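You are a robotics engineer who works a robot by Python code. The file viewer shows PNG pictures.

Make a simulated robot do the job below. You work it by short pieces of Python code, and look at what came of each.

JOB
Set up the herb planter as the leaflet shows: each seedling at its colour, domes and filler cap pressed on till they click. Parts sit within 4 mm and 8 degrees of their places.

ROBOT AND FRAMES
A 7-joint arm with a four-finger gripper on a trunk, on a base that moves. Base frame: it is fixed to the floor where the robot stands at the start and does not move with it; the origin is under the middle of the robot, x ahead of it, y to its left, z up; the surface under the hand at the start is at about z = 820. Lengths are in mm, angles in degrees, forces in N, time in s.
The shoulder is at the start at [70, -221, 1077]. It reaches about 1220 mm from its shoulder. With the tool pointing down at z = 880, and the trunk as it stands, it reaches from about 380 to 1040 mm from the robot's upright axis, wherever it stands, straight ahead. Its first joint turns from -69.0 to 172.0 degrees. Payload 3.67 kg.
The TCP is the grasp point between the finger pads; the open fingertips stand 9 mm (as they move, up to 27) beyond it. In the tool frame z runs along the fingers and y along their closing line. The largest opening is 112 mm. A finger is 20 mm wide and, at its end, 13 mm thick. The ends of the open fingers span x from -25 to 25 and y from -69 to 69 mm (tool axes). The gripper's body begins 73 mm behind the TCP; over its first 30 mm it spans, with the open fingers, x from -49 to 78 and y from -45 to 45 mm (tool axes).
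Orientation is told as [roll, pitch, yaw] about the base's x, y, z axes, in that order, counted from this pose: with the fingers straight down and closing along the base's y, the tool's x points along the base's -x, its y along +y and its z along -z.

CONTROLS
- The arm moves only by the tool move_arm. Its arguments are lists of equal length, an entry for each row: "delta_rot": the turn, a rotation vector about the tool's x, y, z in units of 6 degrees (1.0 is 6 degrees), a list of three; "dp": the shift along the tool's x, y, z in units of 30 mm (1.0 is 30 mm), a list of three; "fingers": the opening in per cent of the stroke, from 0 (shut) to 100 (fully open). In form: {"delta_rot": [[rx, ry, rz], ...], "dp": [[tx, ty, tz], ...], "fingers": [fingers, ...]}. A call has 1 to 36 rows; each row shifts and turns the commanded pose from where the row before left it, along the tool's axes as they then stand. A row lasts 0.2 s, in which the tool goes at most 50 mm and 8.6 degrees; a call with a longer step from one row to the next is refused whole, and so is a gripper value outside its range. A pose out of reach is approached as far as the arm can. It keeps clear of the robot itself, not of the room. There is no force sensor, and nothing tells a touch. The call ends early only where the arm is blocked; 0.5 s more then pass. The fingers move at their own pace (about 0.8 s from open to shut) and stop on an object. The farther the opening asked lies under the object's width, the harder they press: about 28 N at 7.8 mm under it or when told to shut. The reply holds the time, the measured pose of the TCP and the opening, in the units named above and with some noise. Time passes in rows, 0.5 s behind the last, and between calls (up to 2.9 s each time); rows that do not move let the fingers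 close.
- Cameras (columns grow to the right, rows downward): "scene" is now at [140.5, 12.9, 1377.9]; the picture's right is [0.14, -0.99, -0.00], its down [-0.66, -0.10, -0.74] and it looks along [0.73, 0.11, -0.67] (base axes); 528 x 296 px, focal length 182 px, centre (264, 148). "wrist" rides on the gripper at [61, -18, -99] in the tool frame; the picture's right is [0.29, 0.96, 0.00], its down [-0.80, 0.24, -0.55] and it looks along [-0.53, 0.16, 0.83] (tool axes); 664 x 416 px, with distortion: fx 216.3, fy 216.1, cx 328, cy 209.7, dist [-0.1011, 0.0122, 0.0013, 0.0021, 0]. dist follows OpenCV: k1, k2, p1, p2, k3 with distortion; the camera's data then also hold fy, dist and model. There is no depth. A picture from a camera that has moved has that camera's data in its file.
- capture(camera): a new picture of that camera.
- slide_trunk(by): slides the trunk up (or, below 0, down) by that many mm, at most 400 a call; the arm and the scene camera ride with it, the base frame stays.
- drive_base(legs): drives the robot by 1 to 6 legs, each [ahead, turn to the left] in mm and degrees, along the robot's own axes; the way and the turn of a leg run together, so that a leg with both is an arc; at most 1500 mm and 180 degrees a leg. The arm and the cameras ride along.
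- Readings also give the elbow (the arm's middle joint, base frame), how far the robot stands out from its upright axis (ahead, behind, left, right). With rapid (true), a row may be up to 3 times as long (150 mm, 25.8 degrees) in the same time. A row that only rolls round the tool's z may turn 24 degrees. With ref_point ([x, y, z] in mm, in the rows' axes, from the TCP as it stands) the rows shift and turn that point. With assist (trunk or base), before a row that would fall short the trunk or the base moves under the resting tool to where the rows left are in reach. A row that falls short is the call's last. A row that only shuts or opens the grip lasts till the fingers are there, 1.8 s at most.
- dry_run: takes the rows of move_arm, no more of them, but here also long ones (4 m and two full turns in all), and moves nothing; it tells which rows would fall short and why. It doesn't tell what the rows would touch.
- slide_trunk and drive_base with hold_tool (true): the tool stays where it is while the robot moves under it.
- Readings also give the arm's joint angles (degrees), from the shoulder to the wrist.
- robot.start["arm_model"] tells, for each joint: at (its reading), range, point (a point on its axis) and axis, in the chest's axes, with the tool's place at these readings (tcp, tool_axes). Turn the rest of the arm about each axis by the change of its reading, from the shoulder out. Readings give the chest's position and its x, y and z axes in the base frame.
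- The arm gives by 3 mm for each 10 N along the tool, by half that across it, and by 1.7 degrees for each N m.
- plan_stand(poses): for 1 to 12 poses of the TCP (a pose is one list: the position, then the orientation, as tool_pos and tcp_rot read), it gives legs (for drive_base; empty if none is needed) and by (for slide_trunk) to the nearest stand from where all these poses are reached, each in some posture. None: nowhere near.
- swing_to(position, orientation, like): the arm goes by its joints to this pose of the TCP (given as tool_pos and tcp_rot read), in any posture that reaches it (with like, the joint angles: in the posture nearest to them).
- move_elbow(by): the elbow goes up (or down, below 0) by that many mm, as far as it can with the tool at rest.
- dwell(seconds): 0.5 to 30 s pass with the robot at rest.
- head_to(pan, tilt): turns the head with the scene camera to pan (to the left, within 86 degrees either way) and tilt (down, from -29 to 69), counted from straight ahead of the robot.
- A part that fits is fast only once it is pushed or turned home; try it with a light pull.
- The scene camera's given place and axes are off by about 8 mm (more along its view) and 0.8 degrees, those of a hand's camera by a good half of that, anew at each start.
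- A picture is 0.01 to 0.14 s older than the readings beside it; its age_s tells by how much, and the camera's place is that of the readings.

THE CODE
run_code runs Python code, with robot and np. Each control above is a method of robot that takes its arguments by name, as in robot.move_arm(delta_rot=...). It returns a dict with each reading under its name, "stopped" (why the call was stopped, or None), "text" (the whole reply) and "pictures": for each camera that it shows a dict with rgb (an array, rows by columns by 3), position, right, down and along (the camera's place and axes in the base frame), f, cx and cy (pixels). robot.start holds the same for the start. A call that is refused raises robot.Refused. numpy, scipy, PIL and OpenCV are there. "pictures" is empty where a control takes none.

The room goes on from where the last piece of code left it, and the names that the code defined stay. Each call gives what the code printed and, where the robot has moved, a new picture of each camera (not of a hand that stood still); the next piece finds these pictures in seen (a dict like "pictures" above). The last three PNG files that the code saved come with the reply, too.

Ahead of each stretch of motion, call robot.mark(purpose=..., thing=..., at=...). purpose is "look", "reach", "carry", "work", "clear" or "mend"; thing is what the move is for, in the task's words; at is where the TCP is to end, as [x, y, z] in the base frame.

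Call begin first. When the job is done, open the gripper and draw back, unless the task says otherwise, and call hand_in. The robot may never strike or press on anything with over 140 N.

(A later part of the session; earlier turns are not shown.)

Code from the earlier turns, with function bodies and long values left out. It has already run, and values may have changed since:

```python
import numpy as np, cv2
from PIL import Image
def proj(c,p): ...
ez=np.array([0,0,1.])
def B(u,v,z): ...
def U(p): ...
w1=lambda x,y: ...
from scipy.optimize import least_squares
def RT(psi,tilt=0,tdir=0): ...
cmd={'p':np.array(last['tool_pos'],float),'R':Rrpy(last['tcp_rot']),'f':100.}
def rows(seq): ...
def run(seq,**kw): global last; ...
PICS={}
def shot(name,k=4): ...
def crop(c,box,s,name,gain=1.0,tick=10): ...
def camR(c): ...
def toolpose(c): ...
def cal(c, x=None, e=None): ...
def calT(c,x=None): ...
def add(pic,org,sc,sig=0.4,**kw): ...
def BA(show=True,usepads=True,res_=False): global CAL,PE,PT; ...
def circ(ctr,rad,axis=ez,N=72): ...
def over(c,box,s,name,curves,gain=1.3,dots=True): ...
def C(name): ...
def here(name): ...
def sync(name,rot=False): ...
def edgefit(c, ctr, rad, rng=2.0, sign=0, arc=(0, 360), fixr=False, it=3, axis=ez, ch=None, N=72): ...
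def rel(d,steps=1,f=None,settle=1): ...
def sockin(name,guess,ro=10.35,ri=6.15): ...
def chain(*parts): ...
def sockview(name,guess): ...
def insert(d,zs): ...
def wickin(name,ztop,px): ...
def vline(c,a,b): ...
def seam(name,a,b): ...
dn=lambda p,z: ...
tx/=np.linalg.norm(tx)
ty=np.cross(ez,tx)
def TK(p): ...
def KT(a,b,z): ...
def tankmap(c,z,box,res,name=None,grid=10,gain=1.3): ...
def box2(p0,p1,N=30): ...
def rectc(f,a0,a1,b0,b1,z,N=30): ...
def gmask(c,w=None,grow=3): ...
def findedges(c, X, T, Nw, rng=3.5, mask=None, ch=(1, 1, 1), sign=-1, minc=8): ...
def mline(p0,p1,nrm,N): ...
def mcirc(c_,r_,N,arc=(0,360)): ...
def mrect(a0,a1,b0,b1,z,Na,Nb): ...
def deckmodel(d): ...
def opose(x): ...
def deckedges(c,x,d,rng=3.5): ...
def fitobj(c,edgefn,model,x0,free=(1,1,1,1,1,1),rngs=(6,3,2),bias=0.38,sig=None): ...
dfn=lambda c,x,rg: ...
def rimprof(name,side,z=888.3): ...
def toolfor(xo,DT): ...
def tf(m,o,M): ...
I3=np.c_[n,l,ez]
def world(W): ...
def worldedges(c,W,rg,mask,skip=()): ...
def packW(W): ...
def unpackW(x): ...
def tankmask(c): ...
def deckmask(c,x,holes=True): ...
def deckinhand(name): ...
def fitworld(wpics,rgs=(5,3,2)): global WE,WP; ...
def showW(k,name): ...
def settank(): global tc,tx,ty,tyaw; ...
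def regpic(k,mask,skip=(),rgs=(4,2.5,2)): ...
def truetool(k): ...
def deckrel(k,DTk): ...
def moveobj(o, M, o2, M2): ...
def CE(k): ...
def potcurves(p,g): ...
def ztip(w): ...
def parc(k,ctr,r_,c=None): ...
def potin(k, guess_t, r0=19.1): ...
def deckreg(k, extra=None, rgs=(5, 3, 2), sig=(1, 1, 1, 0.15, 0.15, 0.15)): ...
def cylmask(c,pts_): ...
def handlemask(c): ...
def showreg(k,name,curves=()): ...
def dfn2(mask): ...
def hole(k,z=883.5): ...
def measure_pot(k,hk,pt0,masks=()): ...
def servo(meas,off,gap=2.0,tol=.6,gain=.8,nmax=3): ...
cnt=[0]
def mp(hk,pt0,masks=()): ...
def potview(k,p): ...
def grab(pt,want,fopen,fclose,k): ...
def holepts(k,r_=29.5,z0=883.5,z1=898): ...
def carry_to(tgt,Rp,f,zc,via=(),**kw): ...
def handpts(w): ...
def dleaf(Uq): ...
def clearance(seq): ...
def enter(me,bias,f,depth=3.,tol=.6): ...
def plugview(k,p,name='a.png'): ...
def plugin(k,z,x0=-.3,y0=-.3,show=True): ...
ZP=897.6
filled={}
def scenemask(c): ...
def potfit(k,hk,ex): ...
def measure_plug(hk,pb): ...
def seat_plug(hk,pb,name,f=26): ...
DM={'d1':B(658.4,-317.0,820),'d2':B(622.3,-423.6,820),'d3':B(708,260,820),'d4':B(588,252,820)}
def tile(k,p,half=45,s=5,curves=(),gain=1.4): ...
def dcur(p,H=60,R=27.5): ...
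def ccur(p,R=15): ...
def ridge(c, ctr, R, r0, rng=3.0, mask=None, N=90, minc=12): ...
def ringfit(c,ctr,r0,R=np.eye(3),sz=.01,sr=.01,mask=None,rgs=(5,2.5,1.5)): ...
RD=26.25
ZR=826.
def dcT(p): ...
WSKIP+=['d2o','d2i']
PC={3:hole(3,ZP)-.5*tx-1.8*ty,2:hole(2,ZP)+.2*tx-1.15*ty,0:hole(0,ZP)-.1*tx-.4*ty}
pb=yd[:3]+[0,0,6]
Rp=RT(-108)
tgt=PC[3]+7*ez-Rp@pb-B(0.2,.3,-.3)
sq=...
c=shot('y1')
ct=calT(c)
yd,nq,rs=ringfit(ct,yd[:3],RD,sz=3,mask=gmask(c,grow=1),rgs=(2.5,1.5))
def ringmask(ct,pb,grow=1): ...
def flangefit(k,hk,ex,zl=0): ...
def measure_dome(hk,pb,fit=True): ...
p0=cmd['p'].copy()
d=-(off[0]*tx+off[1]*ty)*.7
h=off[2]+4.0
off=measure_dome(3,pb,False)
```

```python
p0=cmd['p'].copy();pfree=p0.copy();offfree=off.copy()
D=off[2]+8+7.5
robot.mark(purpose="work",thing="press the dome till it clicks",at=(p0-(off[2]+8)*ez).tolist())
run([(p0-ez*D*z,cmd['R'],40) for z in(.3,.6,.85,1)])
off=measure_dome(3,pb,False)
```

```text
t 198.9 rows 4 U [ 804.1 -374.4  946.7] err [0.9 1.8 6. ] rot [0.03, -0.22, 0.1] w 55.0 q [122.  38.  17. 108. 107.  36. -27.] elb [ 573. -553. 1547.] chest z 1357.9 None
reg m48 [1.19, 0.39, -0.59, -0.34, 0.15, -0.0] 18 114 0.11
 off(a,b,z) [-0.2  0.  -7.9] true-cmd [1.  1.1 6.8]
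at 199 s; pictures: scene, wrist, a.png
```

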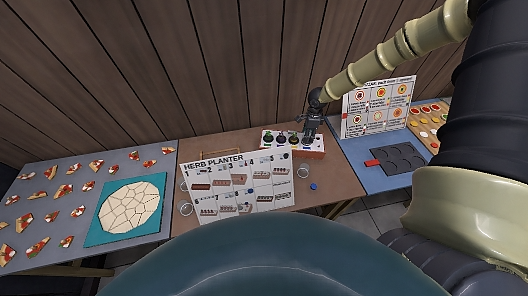

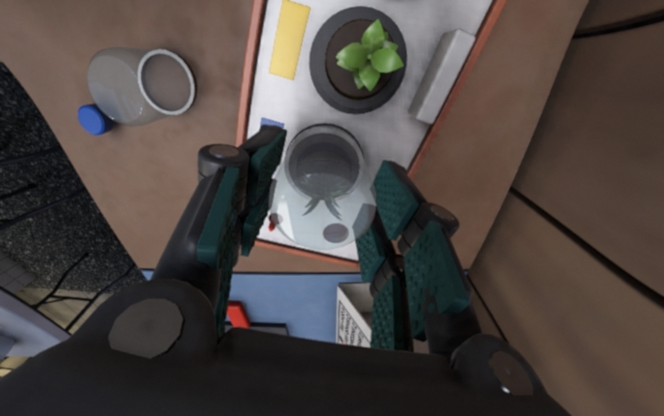

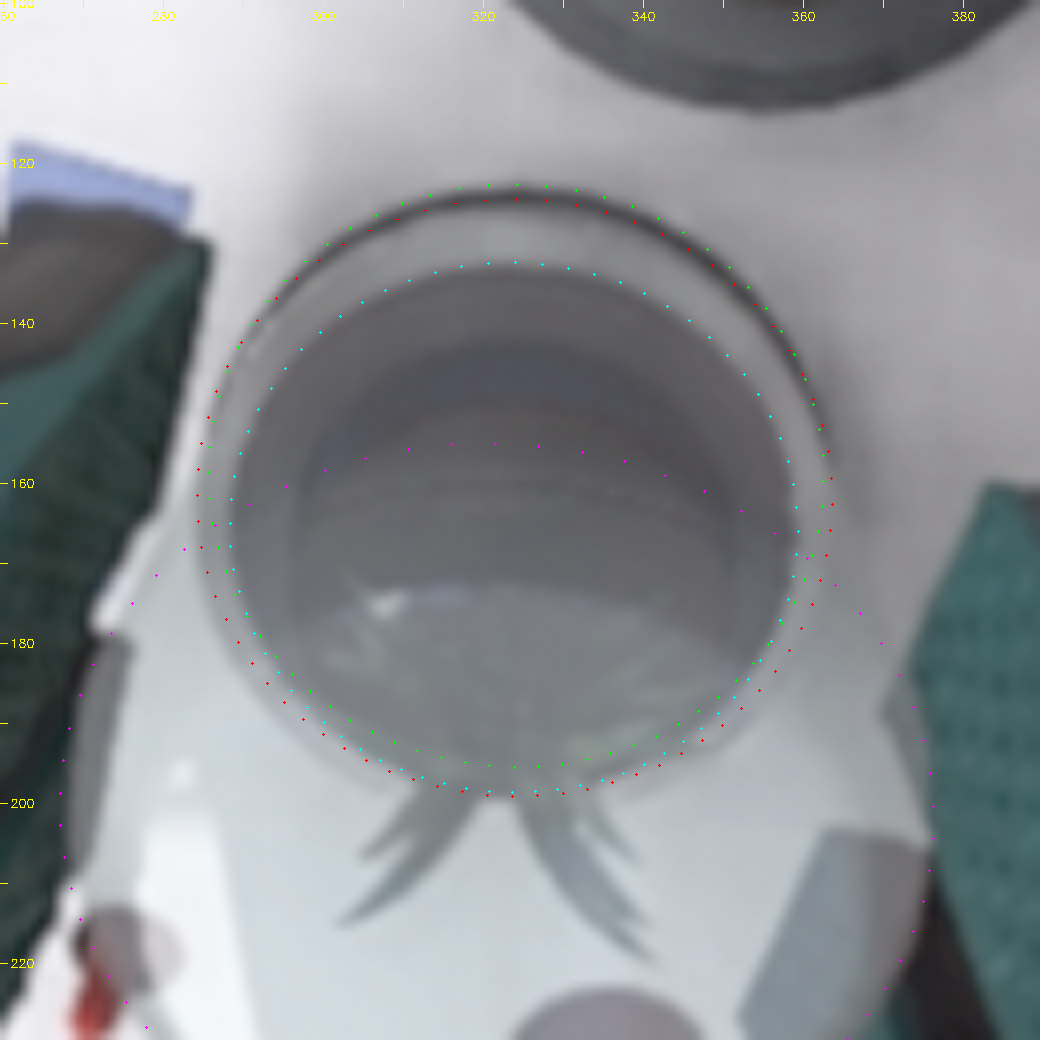

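```python
kpress='m%d'%cnt[0]
pseat=dn(pfree,pfree[2]+(off[2]-offfree[2]))
robot.mark(purpose="work",thing="light pull on the dome",at=(pseat+4*ez).tolist())
run([(pseat-2*ez,cmd['R'],40),(pseat+2*ez,cmd['R'],40),(pseat+4*ez,cmd['R'],40)])
off=measure_dome(3,pb,False)
kp='m%d'%cnt[0]
Image.fromarray(np.hstack([crop(PICS[k],(270,110,380,240),5,None,1.3) for k in('m47',kpress,kp)])).save('b.png')
```

```text
t 199.8 rows 3 U [ 804.6 -374.7  953.1] err [1.3 1.4 0.7] rot [0.06, -0.13, 0.2] w 55.0 q [123.  39.  17. 109. 107.  37. -27.] elb [ 570. -559. 1552.] chest z 1357.8 None
reg m49 [0.59, 0.13, 0.51, -0.18, 0.08, -0.02] 19 117 0.15
 off(a,b,z) [-0.2  0.3 -3.9] true-cmd [ 1.3  0.9 -0.8]
at 200 s; pictures: scene, wrist, a.png, b.png
```

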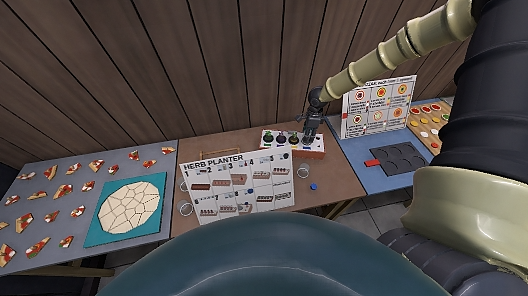

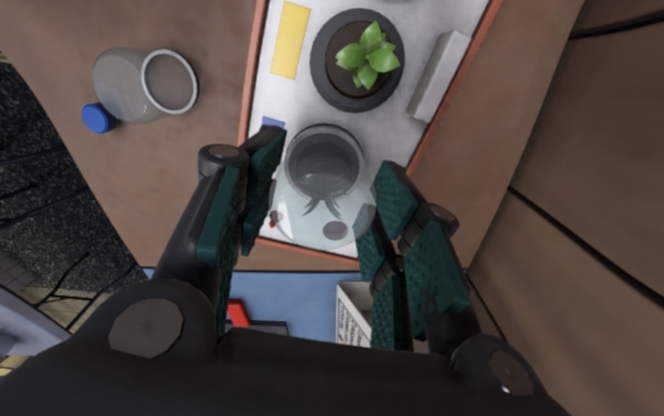

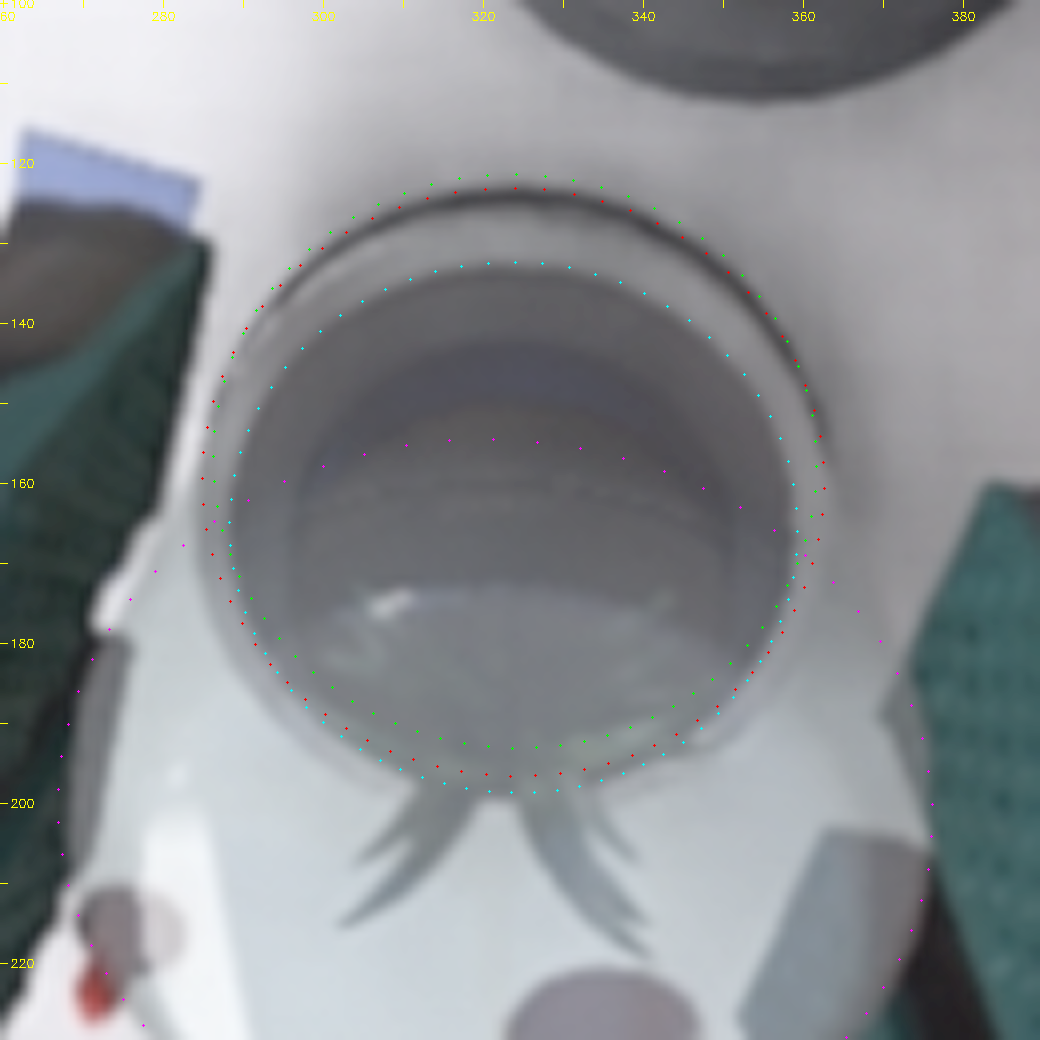

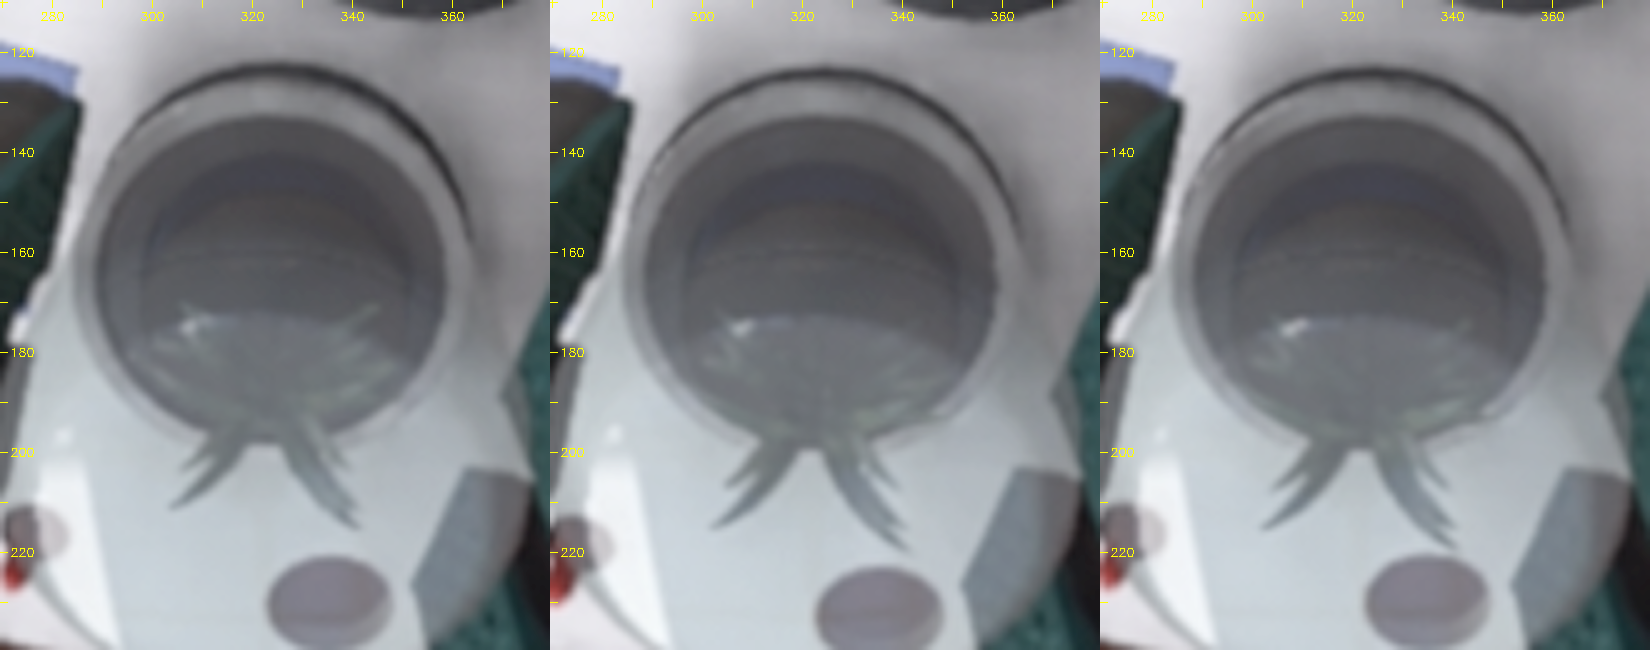

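```python
filled[3]=(28,953)
def leave_to(pseat,pg,Rg,zc=997,z2=975,via=()):
    a=[(pseat+1*ez,cmd['R'],40),(pseat-1*ez,cmd['R'],40)]
    sq=chain(a,[(pseat-1*ez,cmd['R'],60)],('go',[(dn(pseat,zc),None,62)]+list(via)+[(dn(pg,z2),Rg,63),(pg,Rg,63)],dict(blend=22)))
    return sq
pg=dn(DM['d1'],917);Rg=RT(-108)
sq=leave_to(pseat,pg,Rg)
clearance(sq+[(dn(pg,878),Rg,63)])
for p,R,f in sq: print(U(p).round(),round(f),end=' ')
```

```text
leaflet: hand (np.float64(0.0), 8, [80.0, -38.0, -100.0]) arm (40, 11) wall 168 q end [118.  33.  11. 125.  72.  27.  14.] rows 12
[ 803. -376.  949.] 40 [ 803. -376.  947.] 40 [ 803. -376.  947.] 60 [ 803. -376.  965.] 61 [ 792. -371.  994.] 62 [ 756. -357.  990.] 62 [ 720. -342.  984.] 63 [ 685. -328.  979.] 63 [ 659. -317.  958.] 63 [ 658. -317.  931.] 63 [ 658. -317.  917.] 63
at 200 s; pictures: none, as the robot has not moved
```

```python
for ps in(-130,-140,-150,-165,-40,-20):
    sq=leave_to(pseat,pg,RT(ps));print(ps,end=' ')
    clearance(sq+[(dn(pg,878),RT(ps),63)])
```

```text
-130 leaflet: hand (np.float64(15.0), 8, [67.0, -38.0, -120.0]) arm (40, 11) wall 168 q end [119.  30.   9. 125.  71.  24.  38.] rows 12
-140 leaflet: hand (np.float64(27.0), 9, [55.0, -38.0, -120.0]) arm (40, 12) wall 168 q end [119.  29.   8. 125.  70.  23.  49.] rows 13
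-150 leaflet: hand (np.float64(35.0), 10, [28.0, -45.0, -112.0]) arm (40, 13) wall 168 q end [119.  27.   7. 125.  70.  21.  61.] rows 14
-165 leaflet: hand (np.float64(39.0), 14, [28.0, -45.0, -155.0]) arm (40, 15) wall 168 q end [120.  24.   5. 125.  68.  18.  79.] rows 16
-40 leaflet: hand (np.float64(34.0), 11, [80.0, 3.0, -80.0]) arm (40, 16) wall 168 q end [116.  39.  16. 125.  72.  33. -58.] rows 17
-20 leaflet: hand (np.float64(36.0), 17, [28.0, 45.0, -112.0]) arm (40, 19) wall 168 q end [116.  40.  17. 125.  72.  34. -79.] rows 20
at 200 s; pictures: none, as the robot has not moved
```

```python
Rg=RT(-145);sq=leave_to(pseat,pg,Rg);clearance(sq+[(dn(pg,878),Rg,63)])
robot.mark(purpose="work",thing="set the dome and pot back down",at=pseat.tolist())
run(sq[:2])
robot.mark(purpose="clear",thing="dome",at=dn(pseat,997).tolist())
run(sq[2:5])
robot.mark(purpose="reach",thing="second dome",at=dn(pg,878).tolist())
run(sq[5:])
def seedome(key,name):
    c=shot(name);ct=calT(c)
    tp,Rt=toolpose(c);g=Rt.T@(dn(DM[key],ZR)-tp);print(g)
    y,nq,rs=ringfit(ct,g,RD,sz=3,mask=gmask(c,grow=1));print(y,nq,rs)
    over(ct,(240,90,420,270),5,'a.png',dcT(y[:3]),1.3);return y
y=seedome('d1','x3')
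```

```text
leaflet: hand (np.float64(32.0), 10, [55.0, -38.0, -130.0]) arm (40, 12) wall 168 q end [119.  28.   8. 125.  70.  22.  55.] rows 13
t 200.9 rows 2 U [ 804.5 -374.5  947.8] err [1.3 1.6 0.4] rot [0.1, -0.03, 0.1] w 55.0 q [122.  38.  17. 109. 107.  36. -27.] elb [ 571. -556. 1549.] chest z 1357.9 None
t 202.7 rows 3 U [ 795.8 -370.3  993.4] err [ 2.8  1.6 -0.2] rot [0.19, -0.07, 0.1] w 69.6 q [128.  40.  17. 112. 108.  39. -26.] elb [ 549. -565. 1580.] chest z 1357.9 None
t 204.7 rows 7 U [ 658.7 -315.9  915.1] err [ 0.3  1.1 -1.9] rot [0.28, -0.05, 0.2] w 69.6 q [124.  27.   6. 127.  77.  21.  49.] elb [ 610. -475. 1586.] chest z 1357.8 None
[-1.8  0.3 89.1]
[-1.  -0.9 89.3 26.2] 90 0.0632061919267531
at 205 s; pictures: scene, wrist, a.png
```

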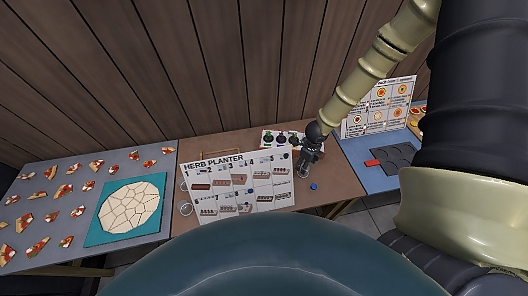

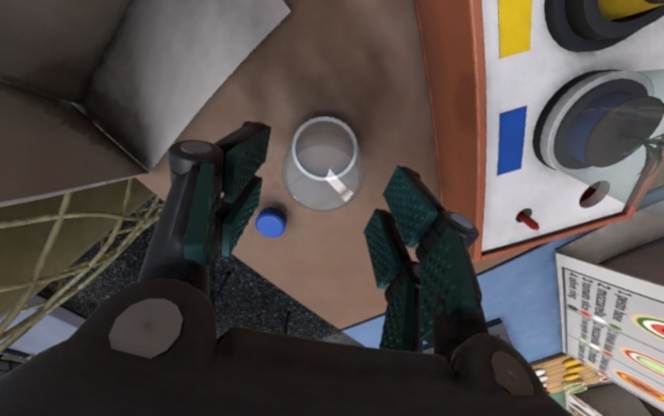

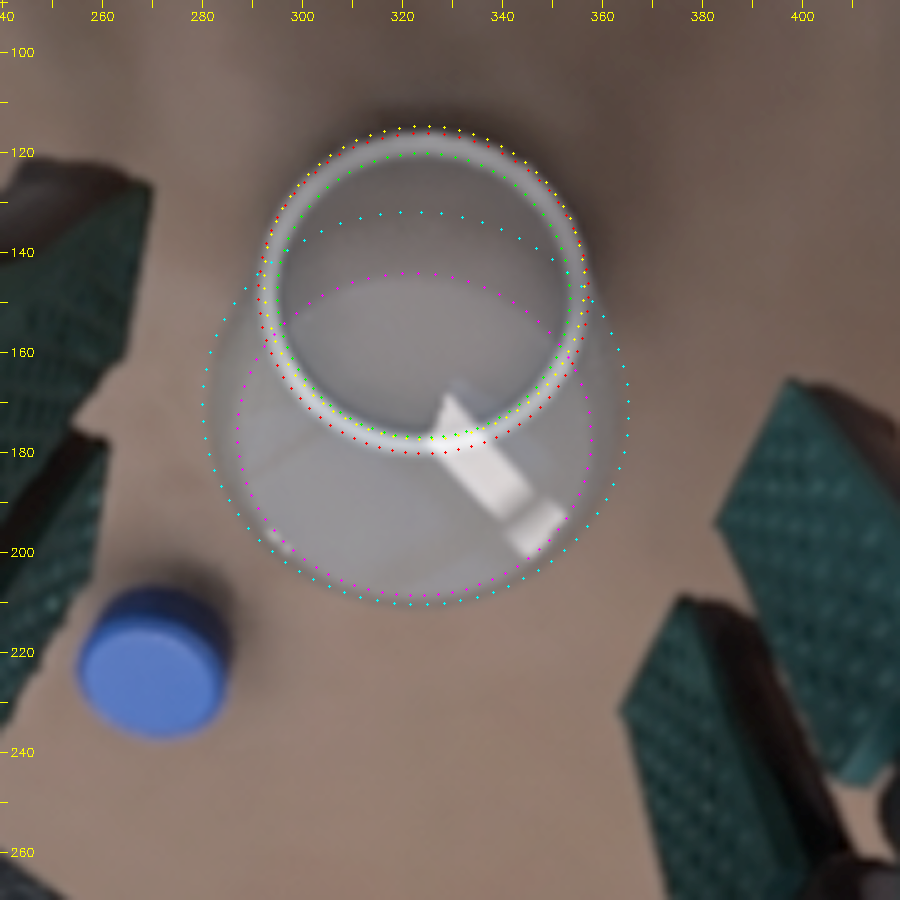

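```python
def takedome(y,name):
    c=grab(y[:3],[-.4,-.4,52],60,40,name);ct=calT(c)
    yd,nq,rs=ringfit(ct,[-.4,-.3,52],RD,sz=3,mask=gmask(c,grow=1));print(yd,nq,rs)
    over(ct,(240,90,420,270),5,'a.png',dcT(yd[:3]),1.3);return yd[:3]+[0,0,6]
pb=takedome(y,'x4')
WSKIP+=['d1o','d1i']
Rp=RT(-108)
tgt=PC[2]+7*ez-Rp@pb-B(0.6,1.3,-.8)
p0=cmd['p'].copy()
sq=chain(('go',[(dn(p0,965),None,None),(dn(p0*.55+tgt*.45,1010),RT(-132),None),(dn(tgt,1018),Rp,None),(tgt+ez*10,Rp,None)],dict(blend=22)),[(tgt+ez*3.5,Rp,40),(tgt,Rp,40)])
clearance(sq)
for p,R,f in sq: print(U(p).round(),round(np.linalg.norm(dn(p-tgt,0))),round(np.linalg.norm(dn(p-hole(3),0))),end=' ')
```

```text
t 206.4 rows 5 U [ 658.4 -315.6  878.3] err [ 0.8  1.4 -1.4] rot [0.36, 0.01, 0.2] w 54.8 q [119.  29.   9. 125.  71.  22.  54.] elb [ 623. -489. 1549.] chest z 1357.8 None
[-0.8 -0.4 52.2 26.2] 87 0.0544341900125246
leaflet: hand (np.float64(33.0), 1, [55.0, -38.0, -130.0]) arm (46, 0) wall 157 q end [122.  33.  21. 108. 110.  37. -24.] rows 12
[ 658. -317.  898.] 167 159 [ 658. -317.  936.] 167 159 [ 672. -317.  973.] 153 146 [ 707. -316.  995.] 117 116 [ 741. -315. 1010.] 83 89 [ 768. -315. 1013.] 57 73 [ 795. -314. 1015.] 29 64 [ 818. -314. 1014.] 6 66 [ 825. -314.  988.] 0 67 [ 825. -314.  974.] 0 67 [ 825. -314.  967.] 0 67 [ 825. -314.  964.] 0 67
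at 206 s; pictures: scene, wrist, a.png
```

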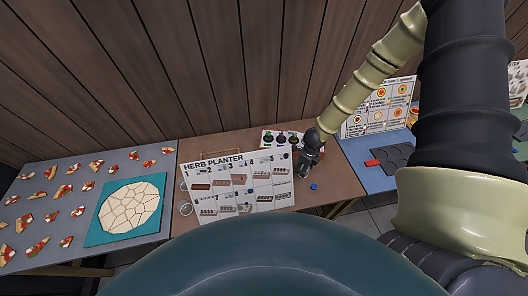

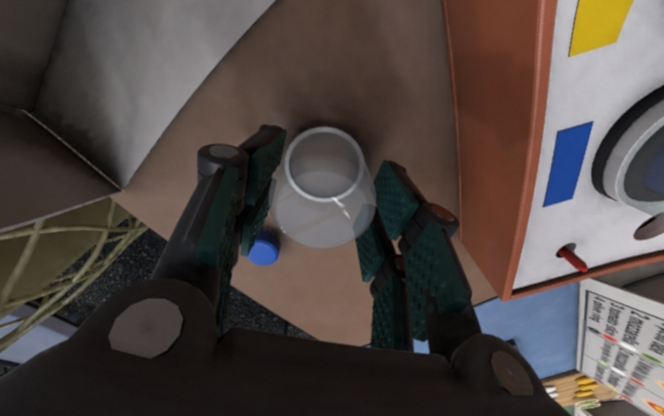

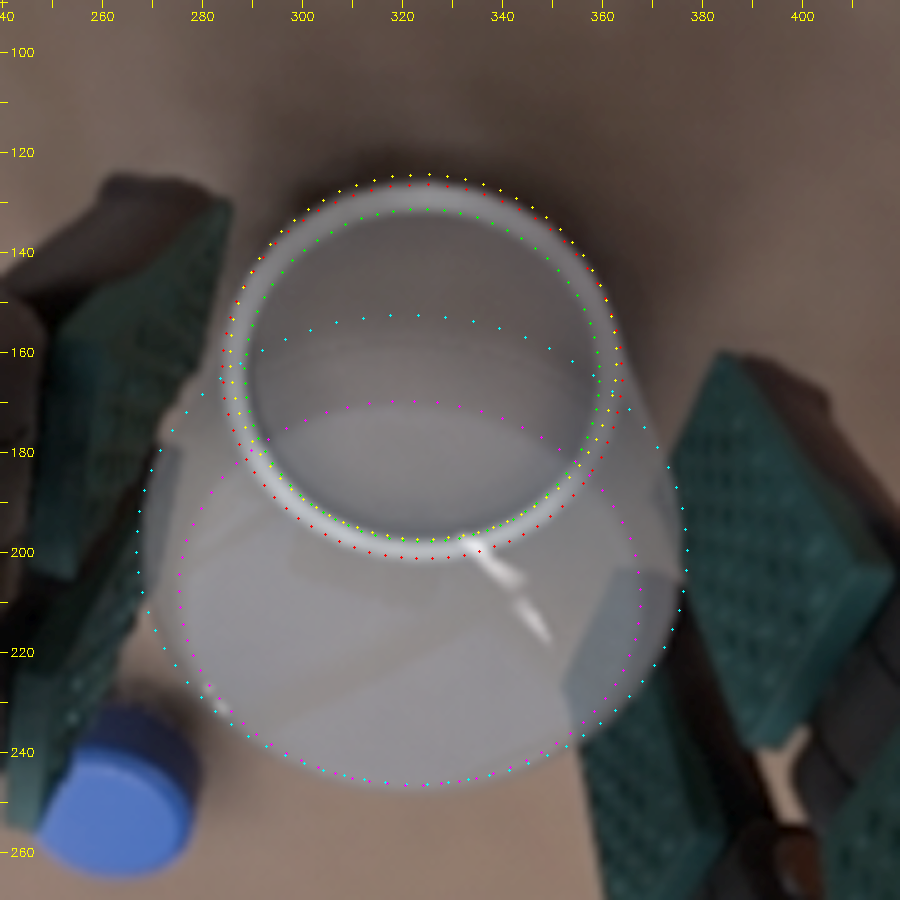

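```python
robot.mark(purpose="carry",thing="second dome",at=(tgt-15*ez).tolist())
run(sq)
off=measure_dome(2,pb)
showreg('m%d'%cnt[0],'b.png')
```

```text
t 209.3 rows 12 U [ 824.9 -311.8  961.9] err [ 0.3  1.8 -1.7] rot [0.16, -0.16, 0.2] w 54.8 q [121.  33.  21. 108. 109.  38. -23.] elb [ 599. -513. 1555.] chest z 1356.4 None
reg m50 [0.73, 0.82, -1.77, -0.13, 0.06, 0.1] 21 96 0.15
 pot 2 off from PC [-0.23, 0.16] [41, 23] [-0.01, -0.36]
 off(a,b,z) [0.3 0.4 6.8] true-cmd [ 1.1  1.1 -1. ]
at 209 s; pictures: scene, wrist, a.png, b.png
```

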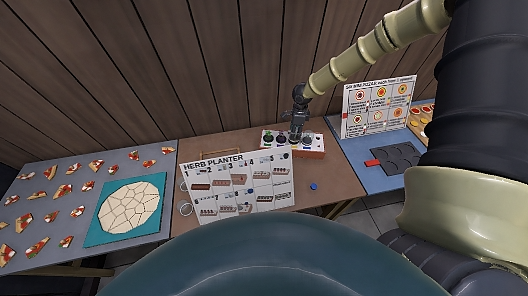

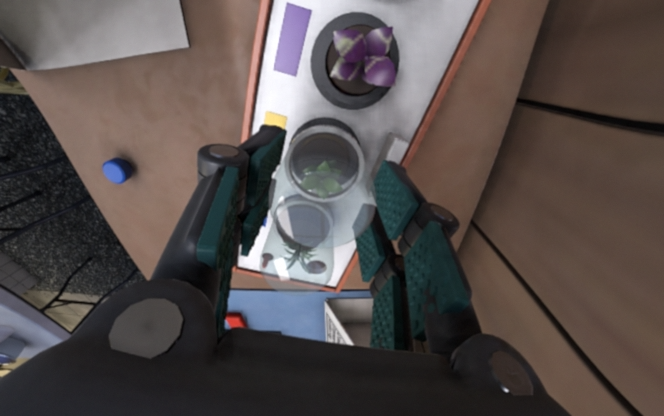

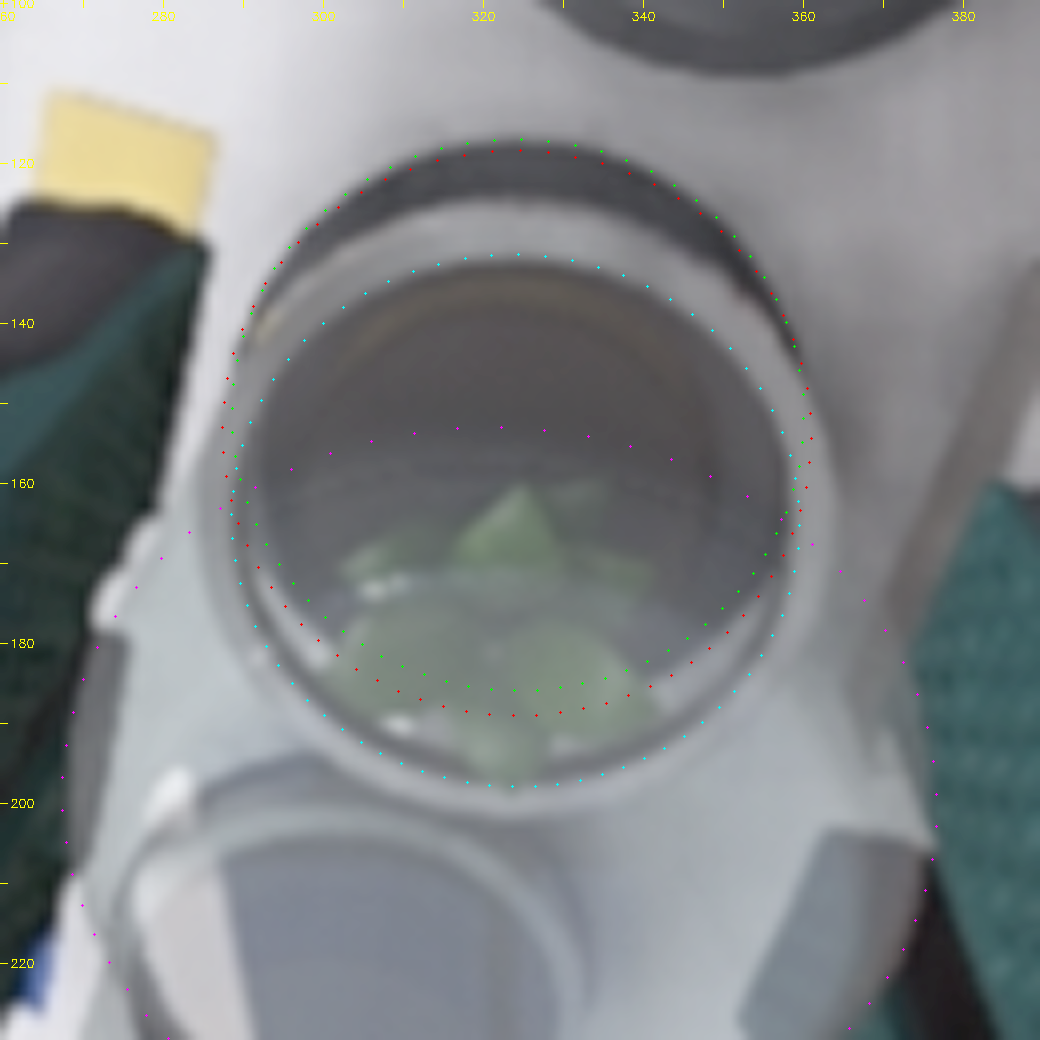

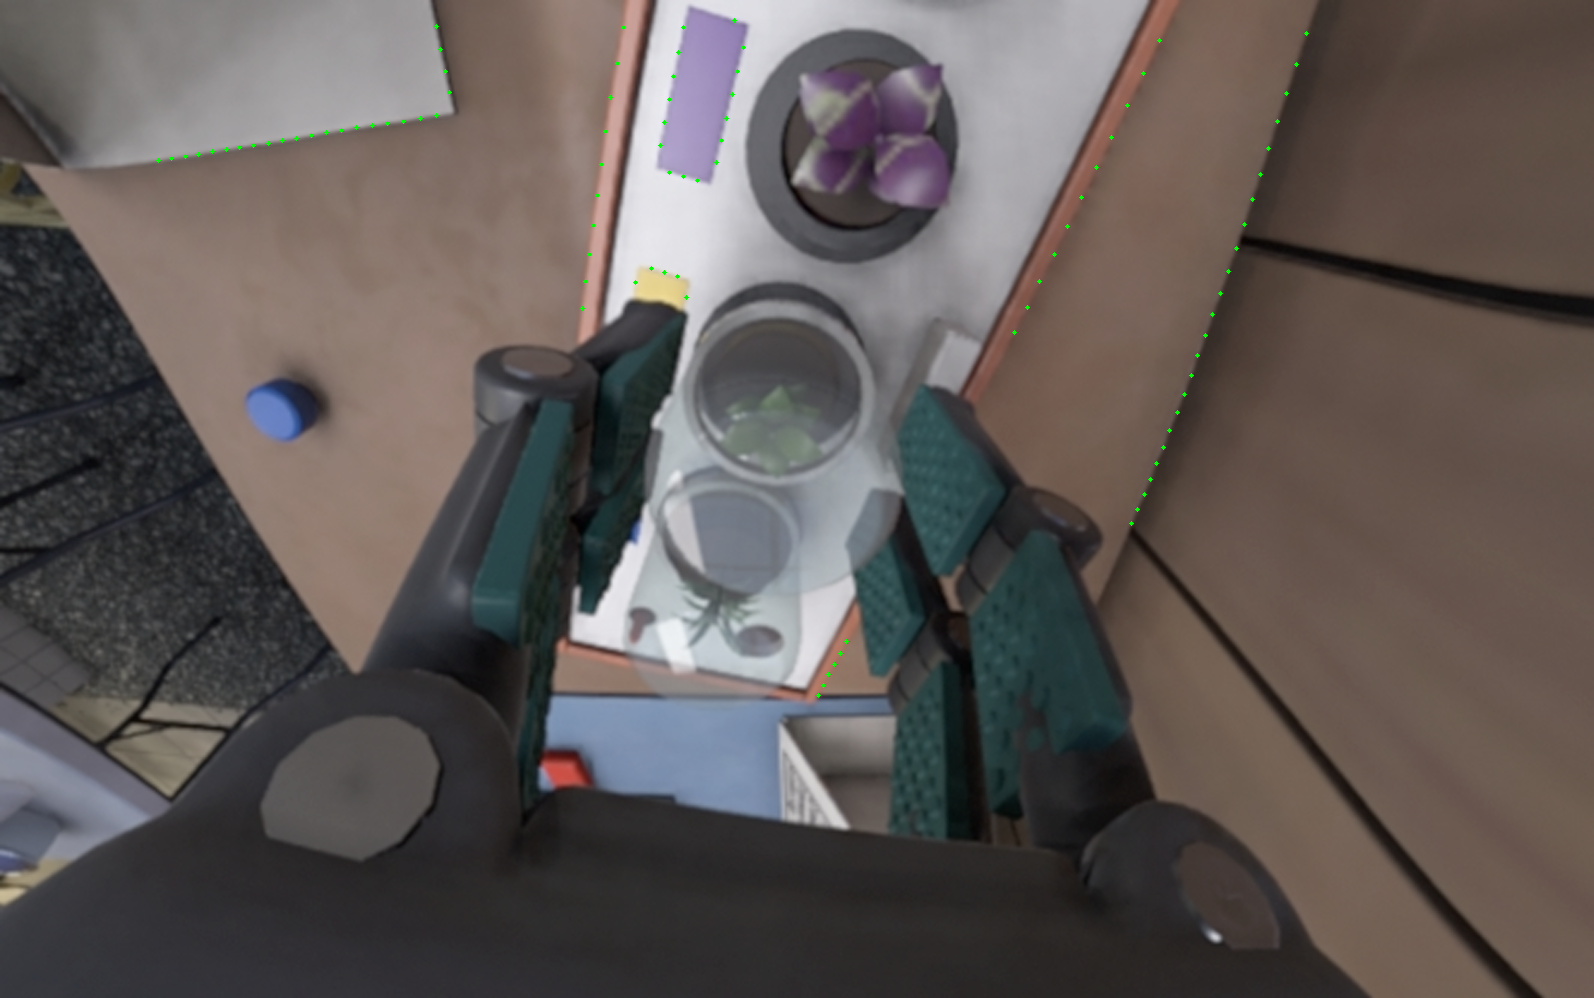

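```python
def click_dome(hk,pb,off):
    p0=cmd['p'].copy();d=-(off[0]*tx+off[1]*ty)*.65;h=off[2]+4.0
    robot.mark(purpose="work",thing="dome onto its pot",at=(p0-(off[2]+8)*ez).tolist())
    run([(p0+d-ez*h*.4,cmd['R'],40),(p0+d-ez*h*.8,cmd['R'],40),(p0+d-ez*h,cmd['R'],40)])
    o1=measure_dome(hk,pb,False);k1='m%d'%cnt[0]
    assert o1[2]<-2.2,'not over the collar'
    p1=cmd['p'].copy();D=o1[2]+8+7.5
    robot.mark(purpose="work",thing="press the dome till it clicks",at=(p1-(o1[2]+8)*ez).tolist())
    run([(p1-ez*D*z,cmd['R'],40) for z in(.3,.6,.85,1)])
    o2=measure_dome(hk,pb,False);k2='m%d'%cnt[0]
    assert o2[2]<-6.5,'not down'
    ps=dn(p1,p1[2]+(o2[2]-o1[2]))
    robot.mark(purpose="work",thing="light pull on the dome",at=(ps+4*ez).tolist())
    run([(ps-2*ez,cmd['R'],40),(ps+2*ez,cmd['R'],40),(ps+4*ez,cmd['R'],40)])
    o3=measure_dome(hk,pb,False);k3='m%d'%cnt[0]
    Image.fromarray(np.hstack([crop(PICS[k],(270,110,380,240),5,None,1.3) for k in(k1,k2,k3)])).save('b.png')
    return ps
pseat=click_dome(2,pb,off)
```

```text
t 210.3 rows 3 U [ 825.8 -311.9  950.7] err [ 1.   1.5 -2.1] rot [0.16, -0.16, 0.2] w 54.8 q [120.  33.  21. 107. 108.  37. -23.] elb [ 602. -512. 1551.] chest z 1356.4 None
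reg m51 [0.71, -0.13, -1.09, -0.11, 0.12, 0.06] 18 93 0.15
 off(a,b,z) [ 0.4  0.9 -4.2] true-cmd [ 1.1  0.4 -1.2]
t 211.2 rows 4 U [ 824.3 -310.4  948.5] err [-0.6  3.   7. ] rot [0.19, -0.06, 0.2] w 54.8 q [119.  33.  22. 107. 108.  37. -23.] elb [ 609. -513. 1546.] chest z 1357.0 None
reg m52 [0.13, -2.02, 1.66, -0.11, 0.22, 0.18] 18 93 0.13
 off(a,b,z) [-0.3  0.8 -8. ] true-cmd [1.3 1.1 6.3]
t 212.4 rows 3 U [ 826.  -310.6  951.7] err [ 1.1  2.8 -1.3] rot [0.16, -0.16, 0.2] w 54.8 q [120.  33.  21. 107. 109.  37. -23.] elb [ 601. -515. 1551.] chest z 1356.0 None
reg m53 [-0.06, 0.49, 0.87, -0.11, 0.1, 0.12] 18 93 0.14
 off(a,b,z) [ 0.1  1.1 -3.8] true-cmd [ 1.4  0.5 -1. ]
at 212 s; pictures: scene, wrist, a.png, b.png
```

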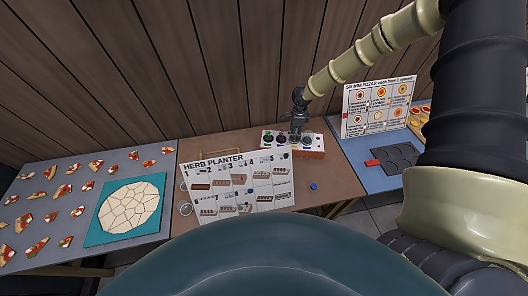

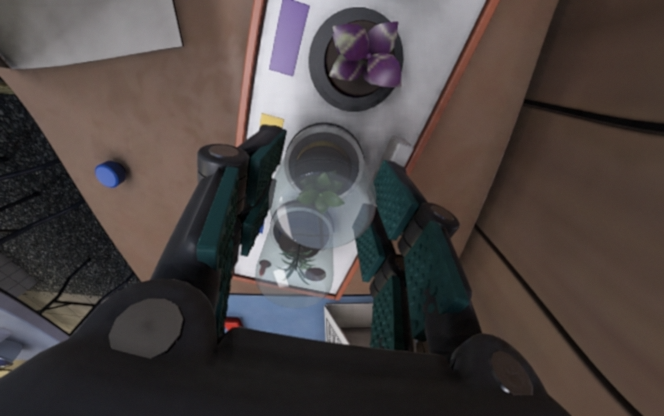

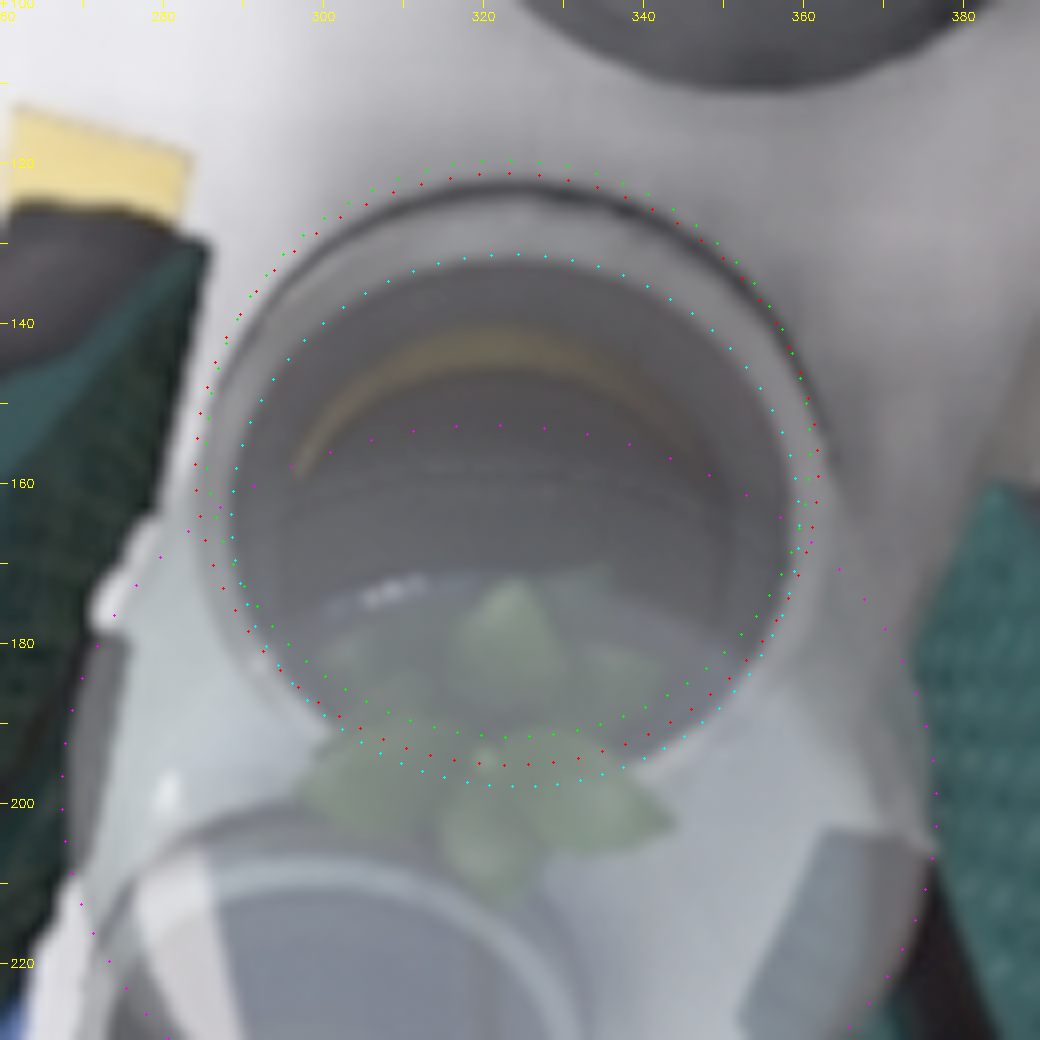

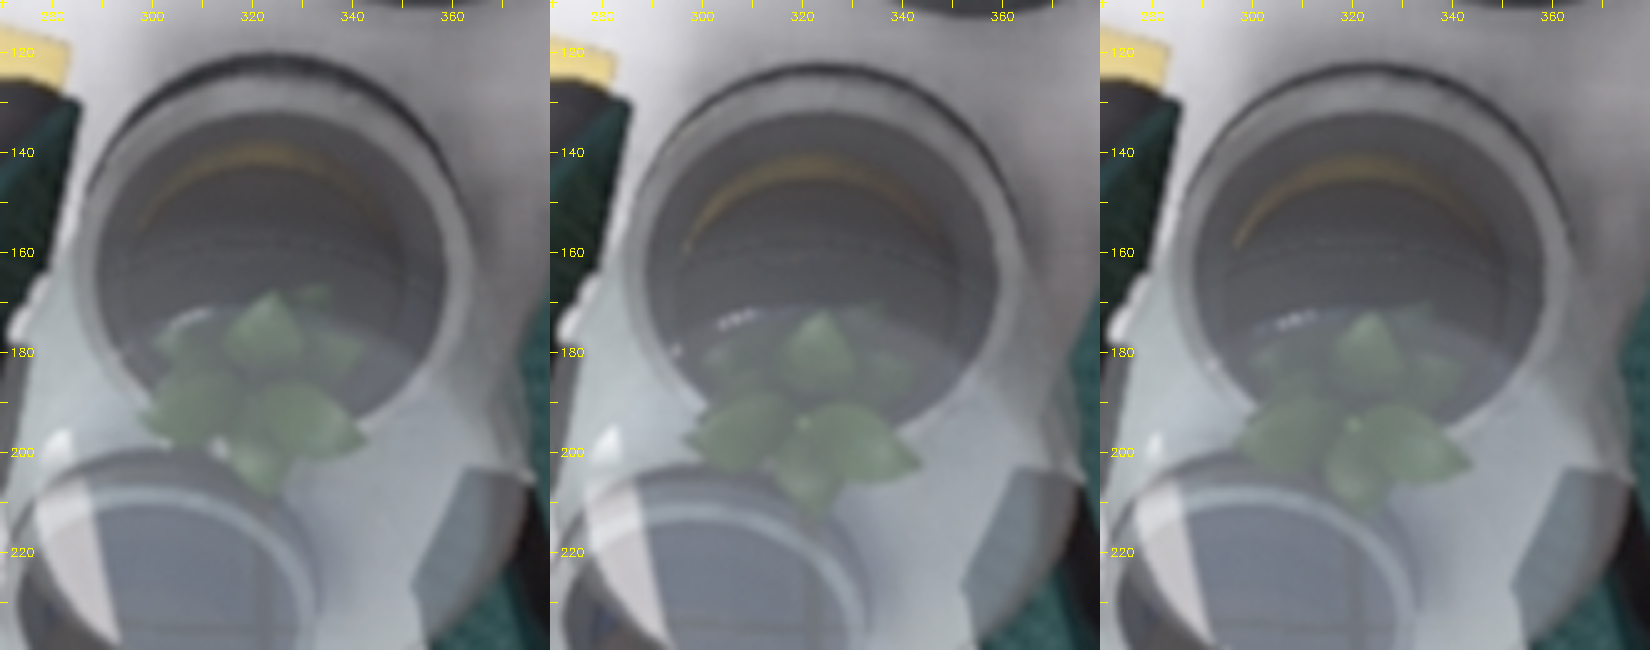

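```python
filled[2]=(28,953)
DM['d3']=B(708.7,259.7,820);DM['d4']=B(590.5,252.8,820)
pg=dn(DM['d3'],917)
for ps in(-90,-108,-130):
    Rg=RT(ps)
    sq=leave_to(pseat,pg,Rg,via=[(B(775,200,975),Rg,63)],z2=955);print(ps,end=' ')
    clearance(sq+[(dn(pg,878),Rg,63)])
for p,R,f in sq: print(U(p).round(),round(f),end=' ')
print(robot.dry_run(**rows(sq))['text'][:200])
for ps in range(-220,31,15):
    Rg=RT(ps);o=[]
    for z in(878,917,960,1000,1040):
        H=handpts(70);o.append(dleaf((H@Rg.T+dn(DM['d4'],z))@I3).min().round())
    print(ps,np.array(o))
```

```text
-90 leaflet: hand (np.float64(27.0), 19, [-49.0, -25.0, -150.0]) arm (28, 21) wall 146 q end [106. -19.  42.  90. 114.  39.   0.] rows 22
-108 leaflet: hand (np.float64(25.0), 18, [-49.0, -25.0, -120.0]) arm (28, 21) wall 146 q end [108. -20.  40.  90. 118.  37.  17.] rows 22
-130 leaflet: hand (np.float64(30.0), 18, [-49.0, -25.0, -120.0]) arm (29, 21) wall 146 q end [110. -23.  37.  90. 123.  34.  36.] rows 22
[ 825. -313.  950.] 40 [ 825. -313.  948.] 40 [ 825. -313.  948.] 60 [ 825. -313.  967.] 61 [ 823. -298.  996.] 62 [ 819. -257.  995.] 62 [ 815. -216.  993.] 62 [ 811. -174.  991.] 62 [ 807. -133.  989.] 62 [803. -92. 988.] 62 [799. -51. 986.] 63 [795. -10. 984.] 63 [791.  32. 982.] 63 [787.  73. 980.] 63 [783. 114. 979.] 63 [779. 155. 977.] 63 [773. 196. 974.] 63 [746. 226. 966.] 63 [716. 253. 957.] 63 [709. 260. 931.] 63 [709. 260. 917.] 63 every row is in reach
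-220 [ 6.  0.  6.  8. 33.]
-205 [ 7.  0.  5.  6. 24.]
-190 [ 8.  4.  0.  7. 14.]
-175 [ 1.  3.  3.  5. 13.]
-160 [ 8.  0.  5. 11. 17.]
-145 [ 7.  7.  0.  5. 20.]
-130 [ 9.  9.  3.  4. 12.]
-115 [ 5. 15. 16. 11. 16.]
-100 [ 7.  9. 24. 23. 23.]
-85 [11. 13. 21. 36. 37.]
-70 [ 8. 15. 23. 35. 48.]
-55 [ 5. 11. 14. 26. 43.]
-40 [ 6.  0.  6. 17. 33.]
-25 [ 7.  0.  5.  6. 24.]
-10 [ 8.  4.  0.  7. 14.]
5 [ 1.  3.  3.  5. 13.]
20 [ 8.  0.  5. 11. 17.]
at 212 s; pictures: scene, wrist
```

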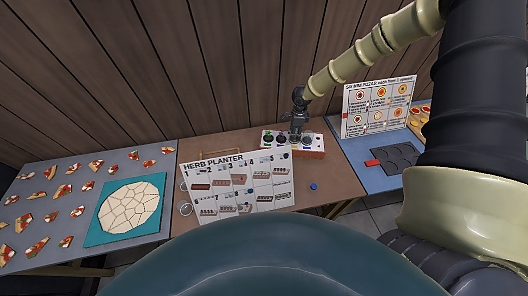

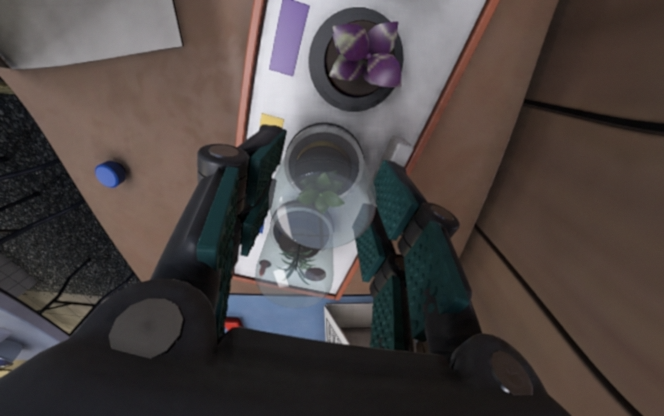

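```python
Rg=RT(-108)
sq=leave_to(pseat,pg,Rg,via=[(B(785,215,975),Rg,63)],z2=955)
clearance(sq+[(dn(pg,878),Rg,63)])
robot.mark(purpose="work",thing="set the dome and pot back down",at=pseat.tolist())
run(sq[:2])
robot.mark(purpose="clear",thing="second dome",at=dn(pseat,997).tolist())
run(sq[2:5])
robot.mark(purpose="reach",thing="third dome",at=dn(pg,878).tolist())
run(sq[5:])
y=seedome('d3','x5')
c=cal(PICS['x5'])
edge=[B(505+.506*s_,193,820+.8625*s_) for s_ in np.linspace(0,303,60)]
over(c,(0,0,664,416),2,'b.png',[np.array(edge),circ(dn(DM['d4'],826),26.25)],1.4);
```

```text
leaflet: hand (np.float64(27.0), 18, [-49.0, -25.0, -120.0]) arm (28, 21) wall 146 q end [108. -20.  40.  90. 118.  37.  16.] rows 22
t 213.0 rows 2 U [ 825.5 -312.1  948.6] err [0.7 1.3 0.6] rot [0.13, -0.25, 0.2] w 54.8 q [120.  33.  21. 107. 108.  36. -23.] elb [ 605. -510. 1548.] chest z 1356.0 None
t 214.7 rows 3 U [ 823.4 -296.2  994.1] err [-0.2  0.7 -1.8] rot [0.28, 0.22, 0.2] w 68.7 q [124.  33.  22. 110. 111.  40. -23.] elb [ 590. -514. 1576.] chest z 1355.5 None
t 218.3 rows 16 U [705.9 263.2 917.8] err [-2.8  3.5  0.8] rot [0.13, 0.06, 0.1] w 69.7 q [106. -14.  48.  92. 109.  46.  21.] elb [ 688.  -91. 1465.] chest z 1355.9 None
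[-2.1  4.2 92.1]
[-1.1  1.8 91.3 26.3] 89 0.060373427163574425
at 218 s; pictures: scene, wrist, a.png, b.png
```

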